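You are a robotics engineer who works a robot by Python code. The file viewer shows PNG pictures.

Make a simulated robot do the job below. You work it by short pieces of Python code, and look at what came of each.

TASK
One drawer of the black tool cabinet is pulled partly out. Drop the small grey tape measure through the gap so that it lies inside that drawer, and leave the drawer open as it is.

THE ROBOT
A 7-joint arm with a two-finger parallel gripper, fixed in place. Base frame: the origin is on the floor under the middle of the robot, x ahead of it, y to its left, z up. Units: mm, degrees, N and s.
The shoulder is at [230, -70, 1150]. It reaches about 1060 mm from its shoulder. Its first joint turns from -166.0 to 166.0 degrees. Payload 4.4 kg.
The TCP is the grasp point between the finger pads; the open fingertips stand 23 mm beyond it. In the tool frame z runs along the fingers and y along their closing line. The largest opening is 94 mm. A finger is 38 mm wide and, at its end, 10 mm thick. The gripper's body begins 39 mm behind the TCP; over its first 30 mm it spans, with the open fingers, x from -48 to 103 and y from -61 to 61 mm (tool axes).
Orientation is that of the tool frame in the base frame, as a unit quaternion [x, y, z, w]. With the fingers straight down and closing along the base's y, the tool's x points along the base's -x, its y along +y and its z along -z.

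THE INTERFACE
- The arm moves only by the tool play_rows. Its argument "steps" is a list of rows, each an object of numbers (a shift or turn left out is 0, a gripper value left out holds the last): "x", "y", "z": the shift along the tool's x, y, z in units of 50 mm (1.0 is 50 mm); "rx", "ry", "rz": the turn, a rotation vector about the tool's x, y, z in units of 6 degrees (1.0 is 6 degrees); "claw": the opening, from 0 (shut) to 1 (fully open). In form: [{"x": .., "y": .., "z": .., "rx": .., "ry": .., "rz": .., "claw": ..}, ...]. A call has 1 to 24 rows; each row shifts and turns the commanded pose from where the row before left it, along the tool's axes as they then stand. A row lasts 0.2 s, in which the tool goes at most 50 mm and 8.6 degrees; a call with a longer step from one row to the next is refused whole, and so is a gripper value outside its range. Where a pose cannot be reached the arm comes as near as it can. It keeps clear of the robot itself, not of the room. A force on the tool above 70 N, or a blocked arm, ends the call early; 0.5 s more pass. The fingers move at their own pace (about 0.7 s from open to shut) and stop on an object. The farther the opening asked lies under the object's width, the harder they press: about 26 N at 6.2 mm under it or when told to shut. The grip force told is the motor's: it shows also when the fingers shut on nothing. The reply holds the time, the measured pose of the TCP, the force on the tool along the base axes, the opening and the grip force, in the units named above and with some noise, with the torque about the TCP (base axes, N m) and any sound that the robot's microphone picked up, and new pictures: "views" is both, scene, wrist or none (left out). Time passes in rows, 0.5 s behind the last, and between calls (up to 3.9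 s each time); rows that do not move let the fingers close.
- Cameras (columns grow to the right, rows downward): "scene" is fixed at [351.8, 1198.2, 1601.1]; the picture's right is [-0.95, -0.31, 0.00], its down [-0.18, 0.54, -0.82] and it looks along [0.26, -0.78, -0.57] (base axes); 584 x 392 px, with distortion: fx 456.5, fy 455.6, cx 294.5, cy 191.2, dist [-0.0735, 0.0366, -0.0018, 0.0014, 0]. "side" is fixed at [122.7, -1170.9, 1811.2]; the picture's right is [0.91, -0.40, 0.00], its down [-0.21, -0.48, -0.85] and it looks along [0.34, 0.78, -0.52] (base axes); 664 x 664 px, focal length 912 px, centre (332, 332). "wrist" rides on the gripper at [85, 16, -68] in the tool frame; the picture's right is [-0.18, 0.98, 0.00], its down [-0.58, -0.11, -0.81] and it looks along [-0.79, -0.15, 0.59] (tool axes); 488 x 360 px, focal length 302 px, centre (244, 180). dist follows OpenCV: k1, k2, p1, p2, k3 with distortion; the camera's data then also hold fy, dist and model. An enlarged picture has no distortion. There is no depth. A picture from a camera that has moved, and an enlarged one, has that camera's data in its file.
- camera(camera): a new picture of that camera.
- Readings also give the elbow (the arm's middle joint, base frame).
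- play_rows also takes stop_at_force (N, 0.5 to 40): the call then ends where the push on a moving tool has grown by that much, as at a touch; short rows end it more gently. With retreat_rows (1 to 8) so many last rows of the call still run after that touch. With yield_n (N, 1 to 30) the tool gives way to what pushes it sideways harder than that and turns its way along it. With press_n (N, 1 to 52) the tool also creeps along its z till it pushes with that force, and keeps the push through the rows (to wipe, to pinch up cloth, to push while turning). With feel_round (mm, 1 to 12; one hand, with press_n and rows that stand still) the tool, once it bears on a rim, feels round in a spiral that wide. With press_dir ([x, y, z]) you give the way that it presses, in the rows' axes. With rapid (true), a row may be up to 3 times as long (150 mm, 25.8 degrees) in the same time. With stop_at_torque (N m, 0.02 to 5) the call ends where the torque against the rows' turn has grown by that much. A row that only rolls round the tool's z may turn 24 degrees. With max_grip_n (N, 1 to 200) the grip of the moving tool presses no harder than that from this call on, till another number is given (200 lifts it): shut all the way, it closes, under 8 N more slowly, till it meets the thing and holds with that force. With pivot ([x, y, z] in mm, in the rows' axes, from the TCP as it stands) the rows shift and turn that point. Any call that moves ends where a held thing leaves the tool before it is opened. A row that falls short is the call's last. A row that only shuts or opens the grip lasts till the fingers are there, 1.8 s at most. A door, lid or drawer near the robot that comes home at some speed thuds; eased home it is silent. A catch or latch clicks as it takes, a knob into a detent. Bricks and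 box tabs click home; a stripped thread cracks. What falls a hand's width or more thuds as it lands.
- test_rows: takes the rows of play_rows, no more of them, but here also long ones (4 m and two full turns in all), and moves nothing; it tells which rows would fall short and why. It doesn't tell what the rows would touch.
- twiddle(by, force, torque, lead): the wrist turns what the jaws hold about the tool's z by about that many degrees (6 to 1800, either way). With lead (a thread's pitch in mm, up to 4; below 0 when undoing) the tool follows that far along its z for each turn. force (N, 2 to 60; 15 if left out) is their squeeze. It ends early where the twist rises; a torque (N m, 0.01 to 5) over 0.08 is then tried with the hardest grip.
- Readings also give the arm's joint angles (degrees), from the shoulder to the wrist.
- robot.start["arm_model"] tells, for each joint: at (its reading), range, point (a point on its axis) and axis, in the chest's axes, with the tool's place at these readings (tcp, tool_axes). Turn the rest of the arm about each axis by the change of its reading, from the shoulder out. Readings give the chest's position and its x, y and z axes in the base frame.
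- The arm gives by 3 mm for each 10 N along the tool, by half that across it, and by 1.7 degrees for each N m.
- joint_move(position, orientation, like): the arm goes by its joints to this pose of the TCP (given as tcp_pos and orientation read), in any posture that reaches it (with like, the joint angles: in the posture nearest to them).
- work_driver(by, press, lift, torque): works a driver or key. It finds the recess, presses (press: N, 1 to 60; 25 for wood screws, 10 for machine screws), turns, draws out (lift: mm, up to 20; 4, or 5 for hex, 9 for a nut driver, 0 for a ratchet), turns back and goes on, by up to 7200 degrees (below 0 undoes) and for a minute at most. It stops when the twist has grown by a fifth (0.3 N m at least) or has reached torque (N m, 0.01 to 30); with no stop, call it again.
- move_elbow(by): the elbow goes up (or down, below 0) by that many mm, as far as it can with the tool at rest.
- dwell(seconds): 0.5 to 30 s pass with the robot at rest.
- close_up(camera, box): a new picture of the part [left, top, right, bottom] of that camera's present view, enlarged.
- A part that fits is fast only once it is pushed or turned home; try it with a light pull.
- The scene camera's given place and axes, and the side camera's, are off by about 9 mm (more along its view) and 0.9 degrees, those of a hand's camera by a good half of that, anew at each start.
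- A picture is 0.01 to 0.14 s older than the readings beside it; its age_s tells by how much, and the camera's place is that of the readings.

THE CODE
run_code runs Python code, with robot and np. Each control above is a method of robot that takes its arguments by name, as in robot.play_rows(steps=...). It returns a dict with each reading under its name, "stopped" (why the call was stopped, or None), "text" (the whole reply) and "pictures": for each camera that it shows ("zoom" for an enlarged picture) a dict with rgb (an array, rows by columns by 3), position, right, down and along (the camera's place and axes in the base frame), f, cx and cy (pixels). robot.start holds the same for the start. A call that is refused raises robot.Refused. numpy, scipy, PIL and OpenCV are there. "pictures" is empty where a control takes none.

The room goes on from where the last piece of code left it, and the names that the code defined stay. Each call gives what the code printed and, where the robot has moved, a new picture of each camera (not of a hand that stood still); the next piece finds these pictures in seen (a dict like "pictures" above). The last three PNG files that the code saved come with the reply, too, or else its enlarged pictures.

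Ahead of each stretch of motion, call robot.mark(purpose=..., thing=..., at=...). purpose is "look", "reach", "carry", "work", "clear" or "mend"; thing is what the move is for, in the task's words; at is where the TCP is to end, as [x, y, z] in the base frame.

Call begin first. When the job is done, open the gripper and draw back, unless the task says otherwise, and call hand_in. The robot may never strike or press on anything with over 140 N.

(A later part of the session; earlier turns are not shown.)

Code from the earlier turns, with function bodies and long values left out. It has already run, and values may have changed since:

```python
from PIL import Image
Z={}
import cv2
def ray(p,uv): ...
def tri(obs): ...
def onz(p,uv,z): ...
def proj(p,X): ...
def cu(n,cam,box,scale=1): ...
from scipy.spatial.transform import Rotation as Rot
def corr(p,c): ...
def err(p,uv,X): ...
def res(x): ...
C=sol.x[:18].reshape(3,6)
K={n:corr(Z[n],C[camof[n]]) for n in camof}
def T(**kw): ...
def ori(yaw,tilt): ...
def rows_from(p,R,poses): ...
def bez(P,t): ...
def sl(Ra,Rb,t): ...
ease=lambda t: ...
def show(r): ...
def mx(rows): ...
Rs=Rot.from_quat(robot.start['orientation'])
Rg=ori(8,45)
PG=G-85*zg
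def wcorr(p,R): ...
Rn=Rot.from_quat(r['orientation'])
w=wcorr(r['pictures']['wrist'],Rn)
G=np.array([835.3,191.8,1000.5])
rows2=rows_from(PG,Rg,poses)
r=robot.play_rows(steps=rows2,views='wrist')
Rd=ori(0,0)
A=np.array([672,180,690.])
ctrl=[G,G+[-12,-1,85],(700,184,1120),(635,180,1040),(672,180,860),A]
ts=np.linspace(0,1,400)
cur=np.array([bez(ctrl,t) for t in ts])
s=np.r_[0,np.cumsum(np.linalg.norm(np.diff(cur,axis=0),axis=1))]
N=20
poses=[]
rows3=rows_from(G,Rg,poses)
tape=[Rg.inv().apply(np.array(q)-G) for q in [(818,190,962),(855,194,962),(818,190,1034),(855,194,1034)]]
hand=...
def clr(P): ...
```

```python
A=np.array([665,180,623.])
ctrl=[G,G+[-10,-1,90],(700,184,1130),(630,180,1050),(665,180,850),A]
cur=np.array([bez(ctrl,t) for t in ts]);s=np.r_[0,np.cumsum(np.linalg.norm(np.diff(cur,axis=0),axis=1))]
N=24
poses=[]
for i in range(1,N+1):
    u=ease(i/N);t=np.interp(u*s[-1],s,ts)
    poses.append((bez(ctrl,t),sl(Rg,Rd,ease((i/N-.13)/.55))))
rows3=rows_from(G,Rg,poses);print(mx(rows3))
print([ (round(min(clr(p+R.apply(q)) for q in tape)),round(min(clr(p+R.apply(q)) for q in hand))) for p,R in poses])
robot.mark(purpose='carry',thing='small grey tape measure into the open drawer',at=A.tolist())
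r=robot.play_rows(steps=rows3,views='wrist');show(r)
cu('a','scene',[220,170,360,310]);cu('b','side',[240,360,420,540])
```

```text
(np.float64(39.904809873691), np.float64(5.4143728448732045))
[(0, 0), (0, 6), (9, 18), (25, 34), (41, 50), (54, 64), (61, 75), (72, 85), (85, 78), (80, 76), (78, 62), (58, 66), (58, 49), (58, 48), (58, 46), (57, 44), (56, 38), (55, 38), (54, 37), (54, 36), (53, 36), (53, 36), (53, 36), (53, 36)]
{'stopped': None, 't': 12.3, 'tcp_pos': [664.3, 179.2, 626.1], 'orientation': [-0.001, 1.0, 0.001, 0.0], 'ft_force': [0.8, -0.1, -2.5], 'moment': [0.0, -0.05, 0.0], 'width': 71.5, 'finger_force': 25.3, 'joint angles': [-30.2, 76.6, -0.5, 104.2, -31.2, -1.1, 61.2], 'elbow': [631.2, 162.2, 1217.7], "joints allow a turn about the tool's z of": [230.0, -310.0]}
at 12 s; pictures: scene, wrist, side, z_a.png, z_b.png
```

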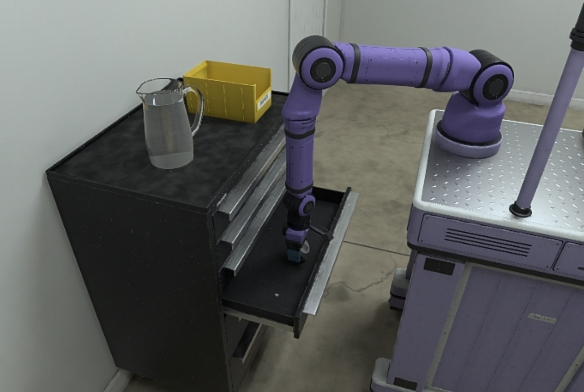

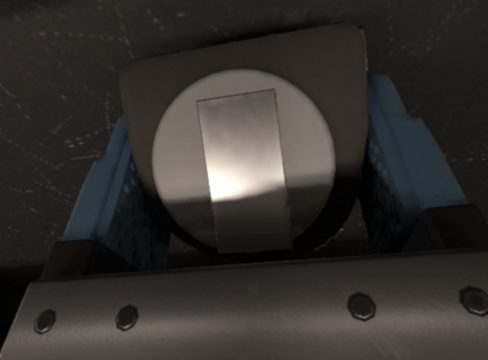

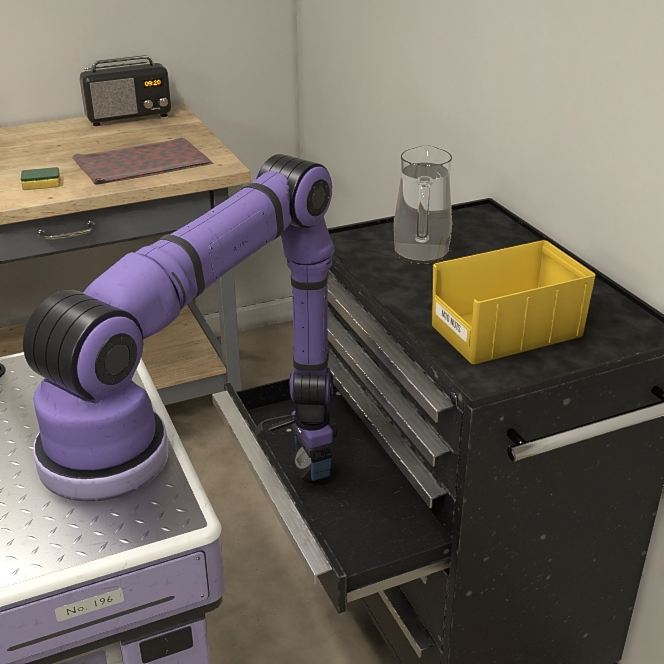

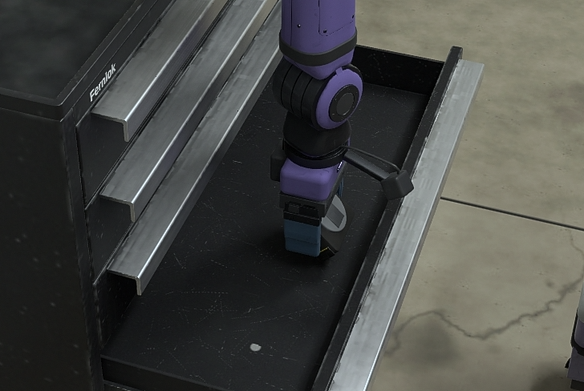

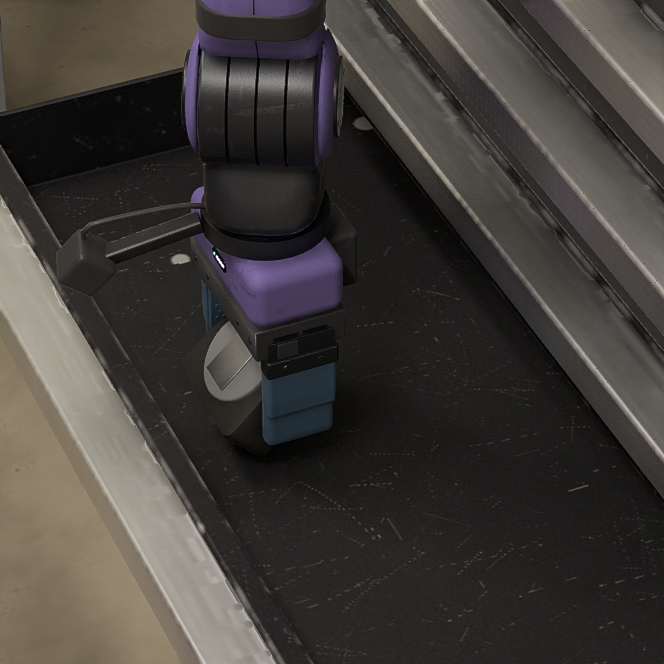

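```python
E=np.array([610,185,930.])
robot.mark(purpose='clear',thing='small grey tape measure',at=E.tolist())
N=12
poses=[(bez([A,A+[0,0,150],E],ease(i/N)),Rd) for i in range(1,N+1)]
rows4=[{'claw':1.0},{}]+rows_from(A,Rd,poses)
rows4[1]={'x':0.0}
r=robot.play_rows(steps=rows4,views='wrist');show(r);print(r['text'])
cu('e1','scene',[200,160,380,350]);cu('e2','side',[200,350,480,630]);cu('e3','side',[290,130,620,460])
```

```text
{'stopped': None, 't': 15.6, 'tcp_pos': [608.5, 182.0, 933.7], 'orientation': [-0.001, 1.0, 0.0, 0.0], 'ft_force': [-0.4, 0.2, 0.3], 'moment': [0.0, 0.02, 0.04], 'width': 93.8, 'finger_force': 0.1, 'joint angles': [-22.3, 37.2, 13.4, 129.2, -29.5, 16.4, 61.4], 'elbow': [517.2, 59.8, 1498.8], "joints allow a turn about the tool's z of": [200.0, -270.0]}
t: 15.6
tcp_pos: [608.5, 182.0, 933.7]
orientation: [-0.001, 1.0, 0.0, 0.0]
ft_force: [-0.4, 0.2, 0.3]
moment: [0.0, 0.02, 0.04]
width: 93.8
finger_force: 0.1
joint angles: [-22.3, 37.2, 13.4, 129.2, -29.5, 16.4, 61.4]
elbow: [517.2, 59.8, 1498.8]
joints allow a turn about the tool's z of: [200.0, -270.0]
chest position: [232.4, 0.4, 1150.9]
chest axes: [[1.0, 0.0, -0.0013], [0.0, 1.0, -0.0001], [0.0013, 0.0001, 1.0]]
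at 16 s; pictures: scene, wrist, side, z_e1.png, z_e2.png, z_e3.png
```

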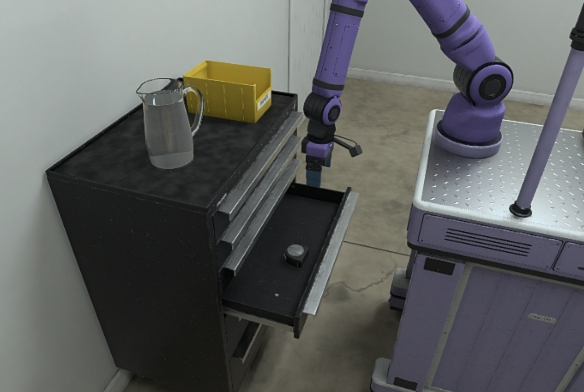

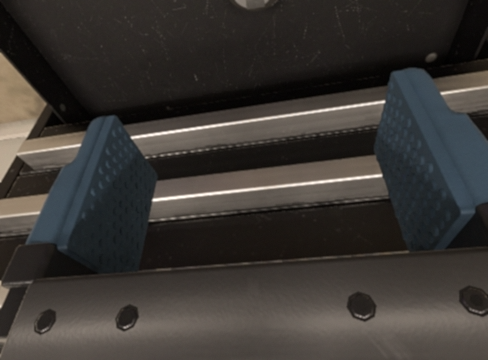

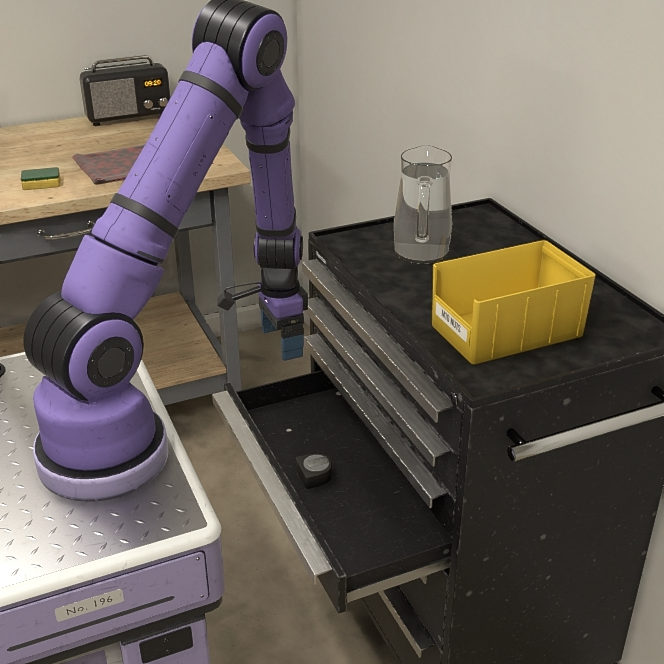

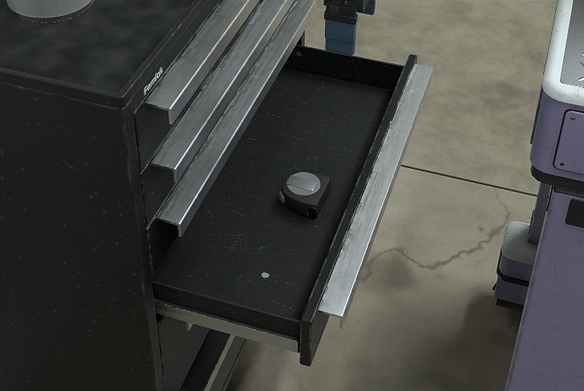

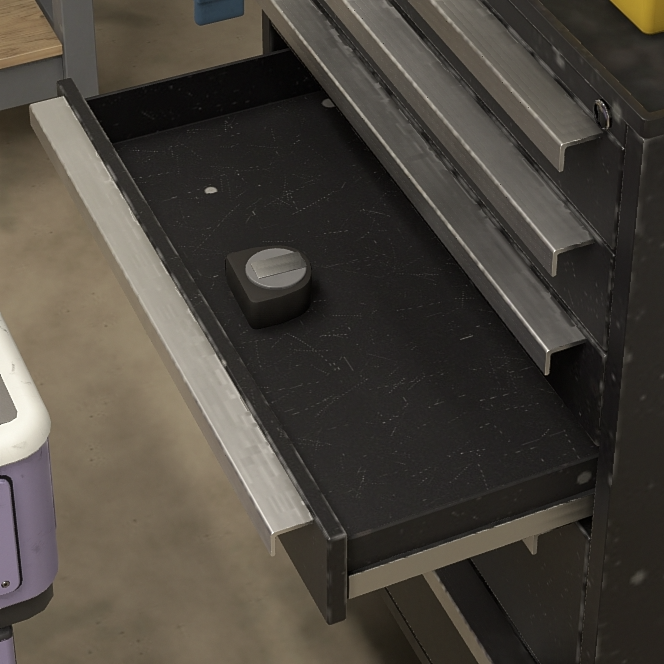

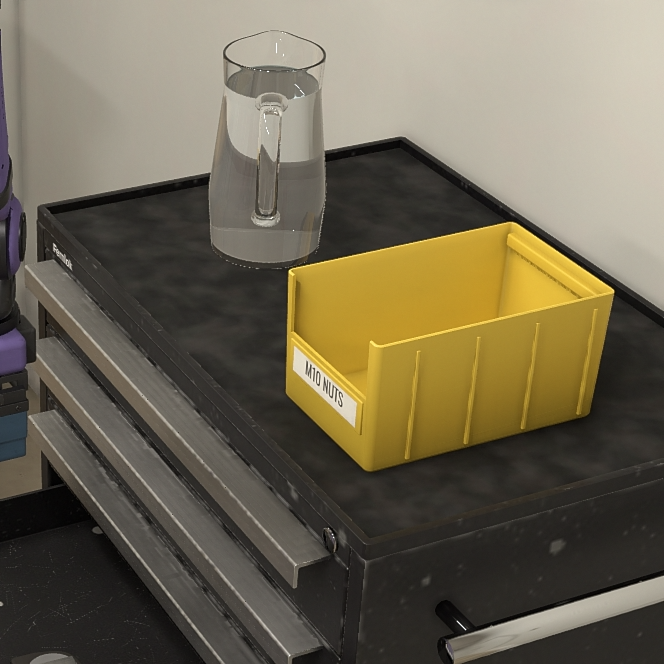

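Request:
hand_in()

```text
Handed in.
```

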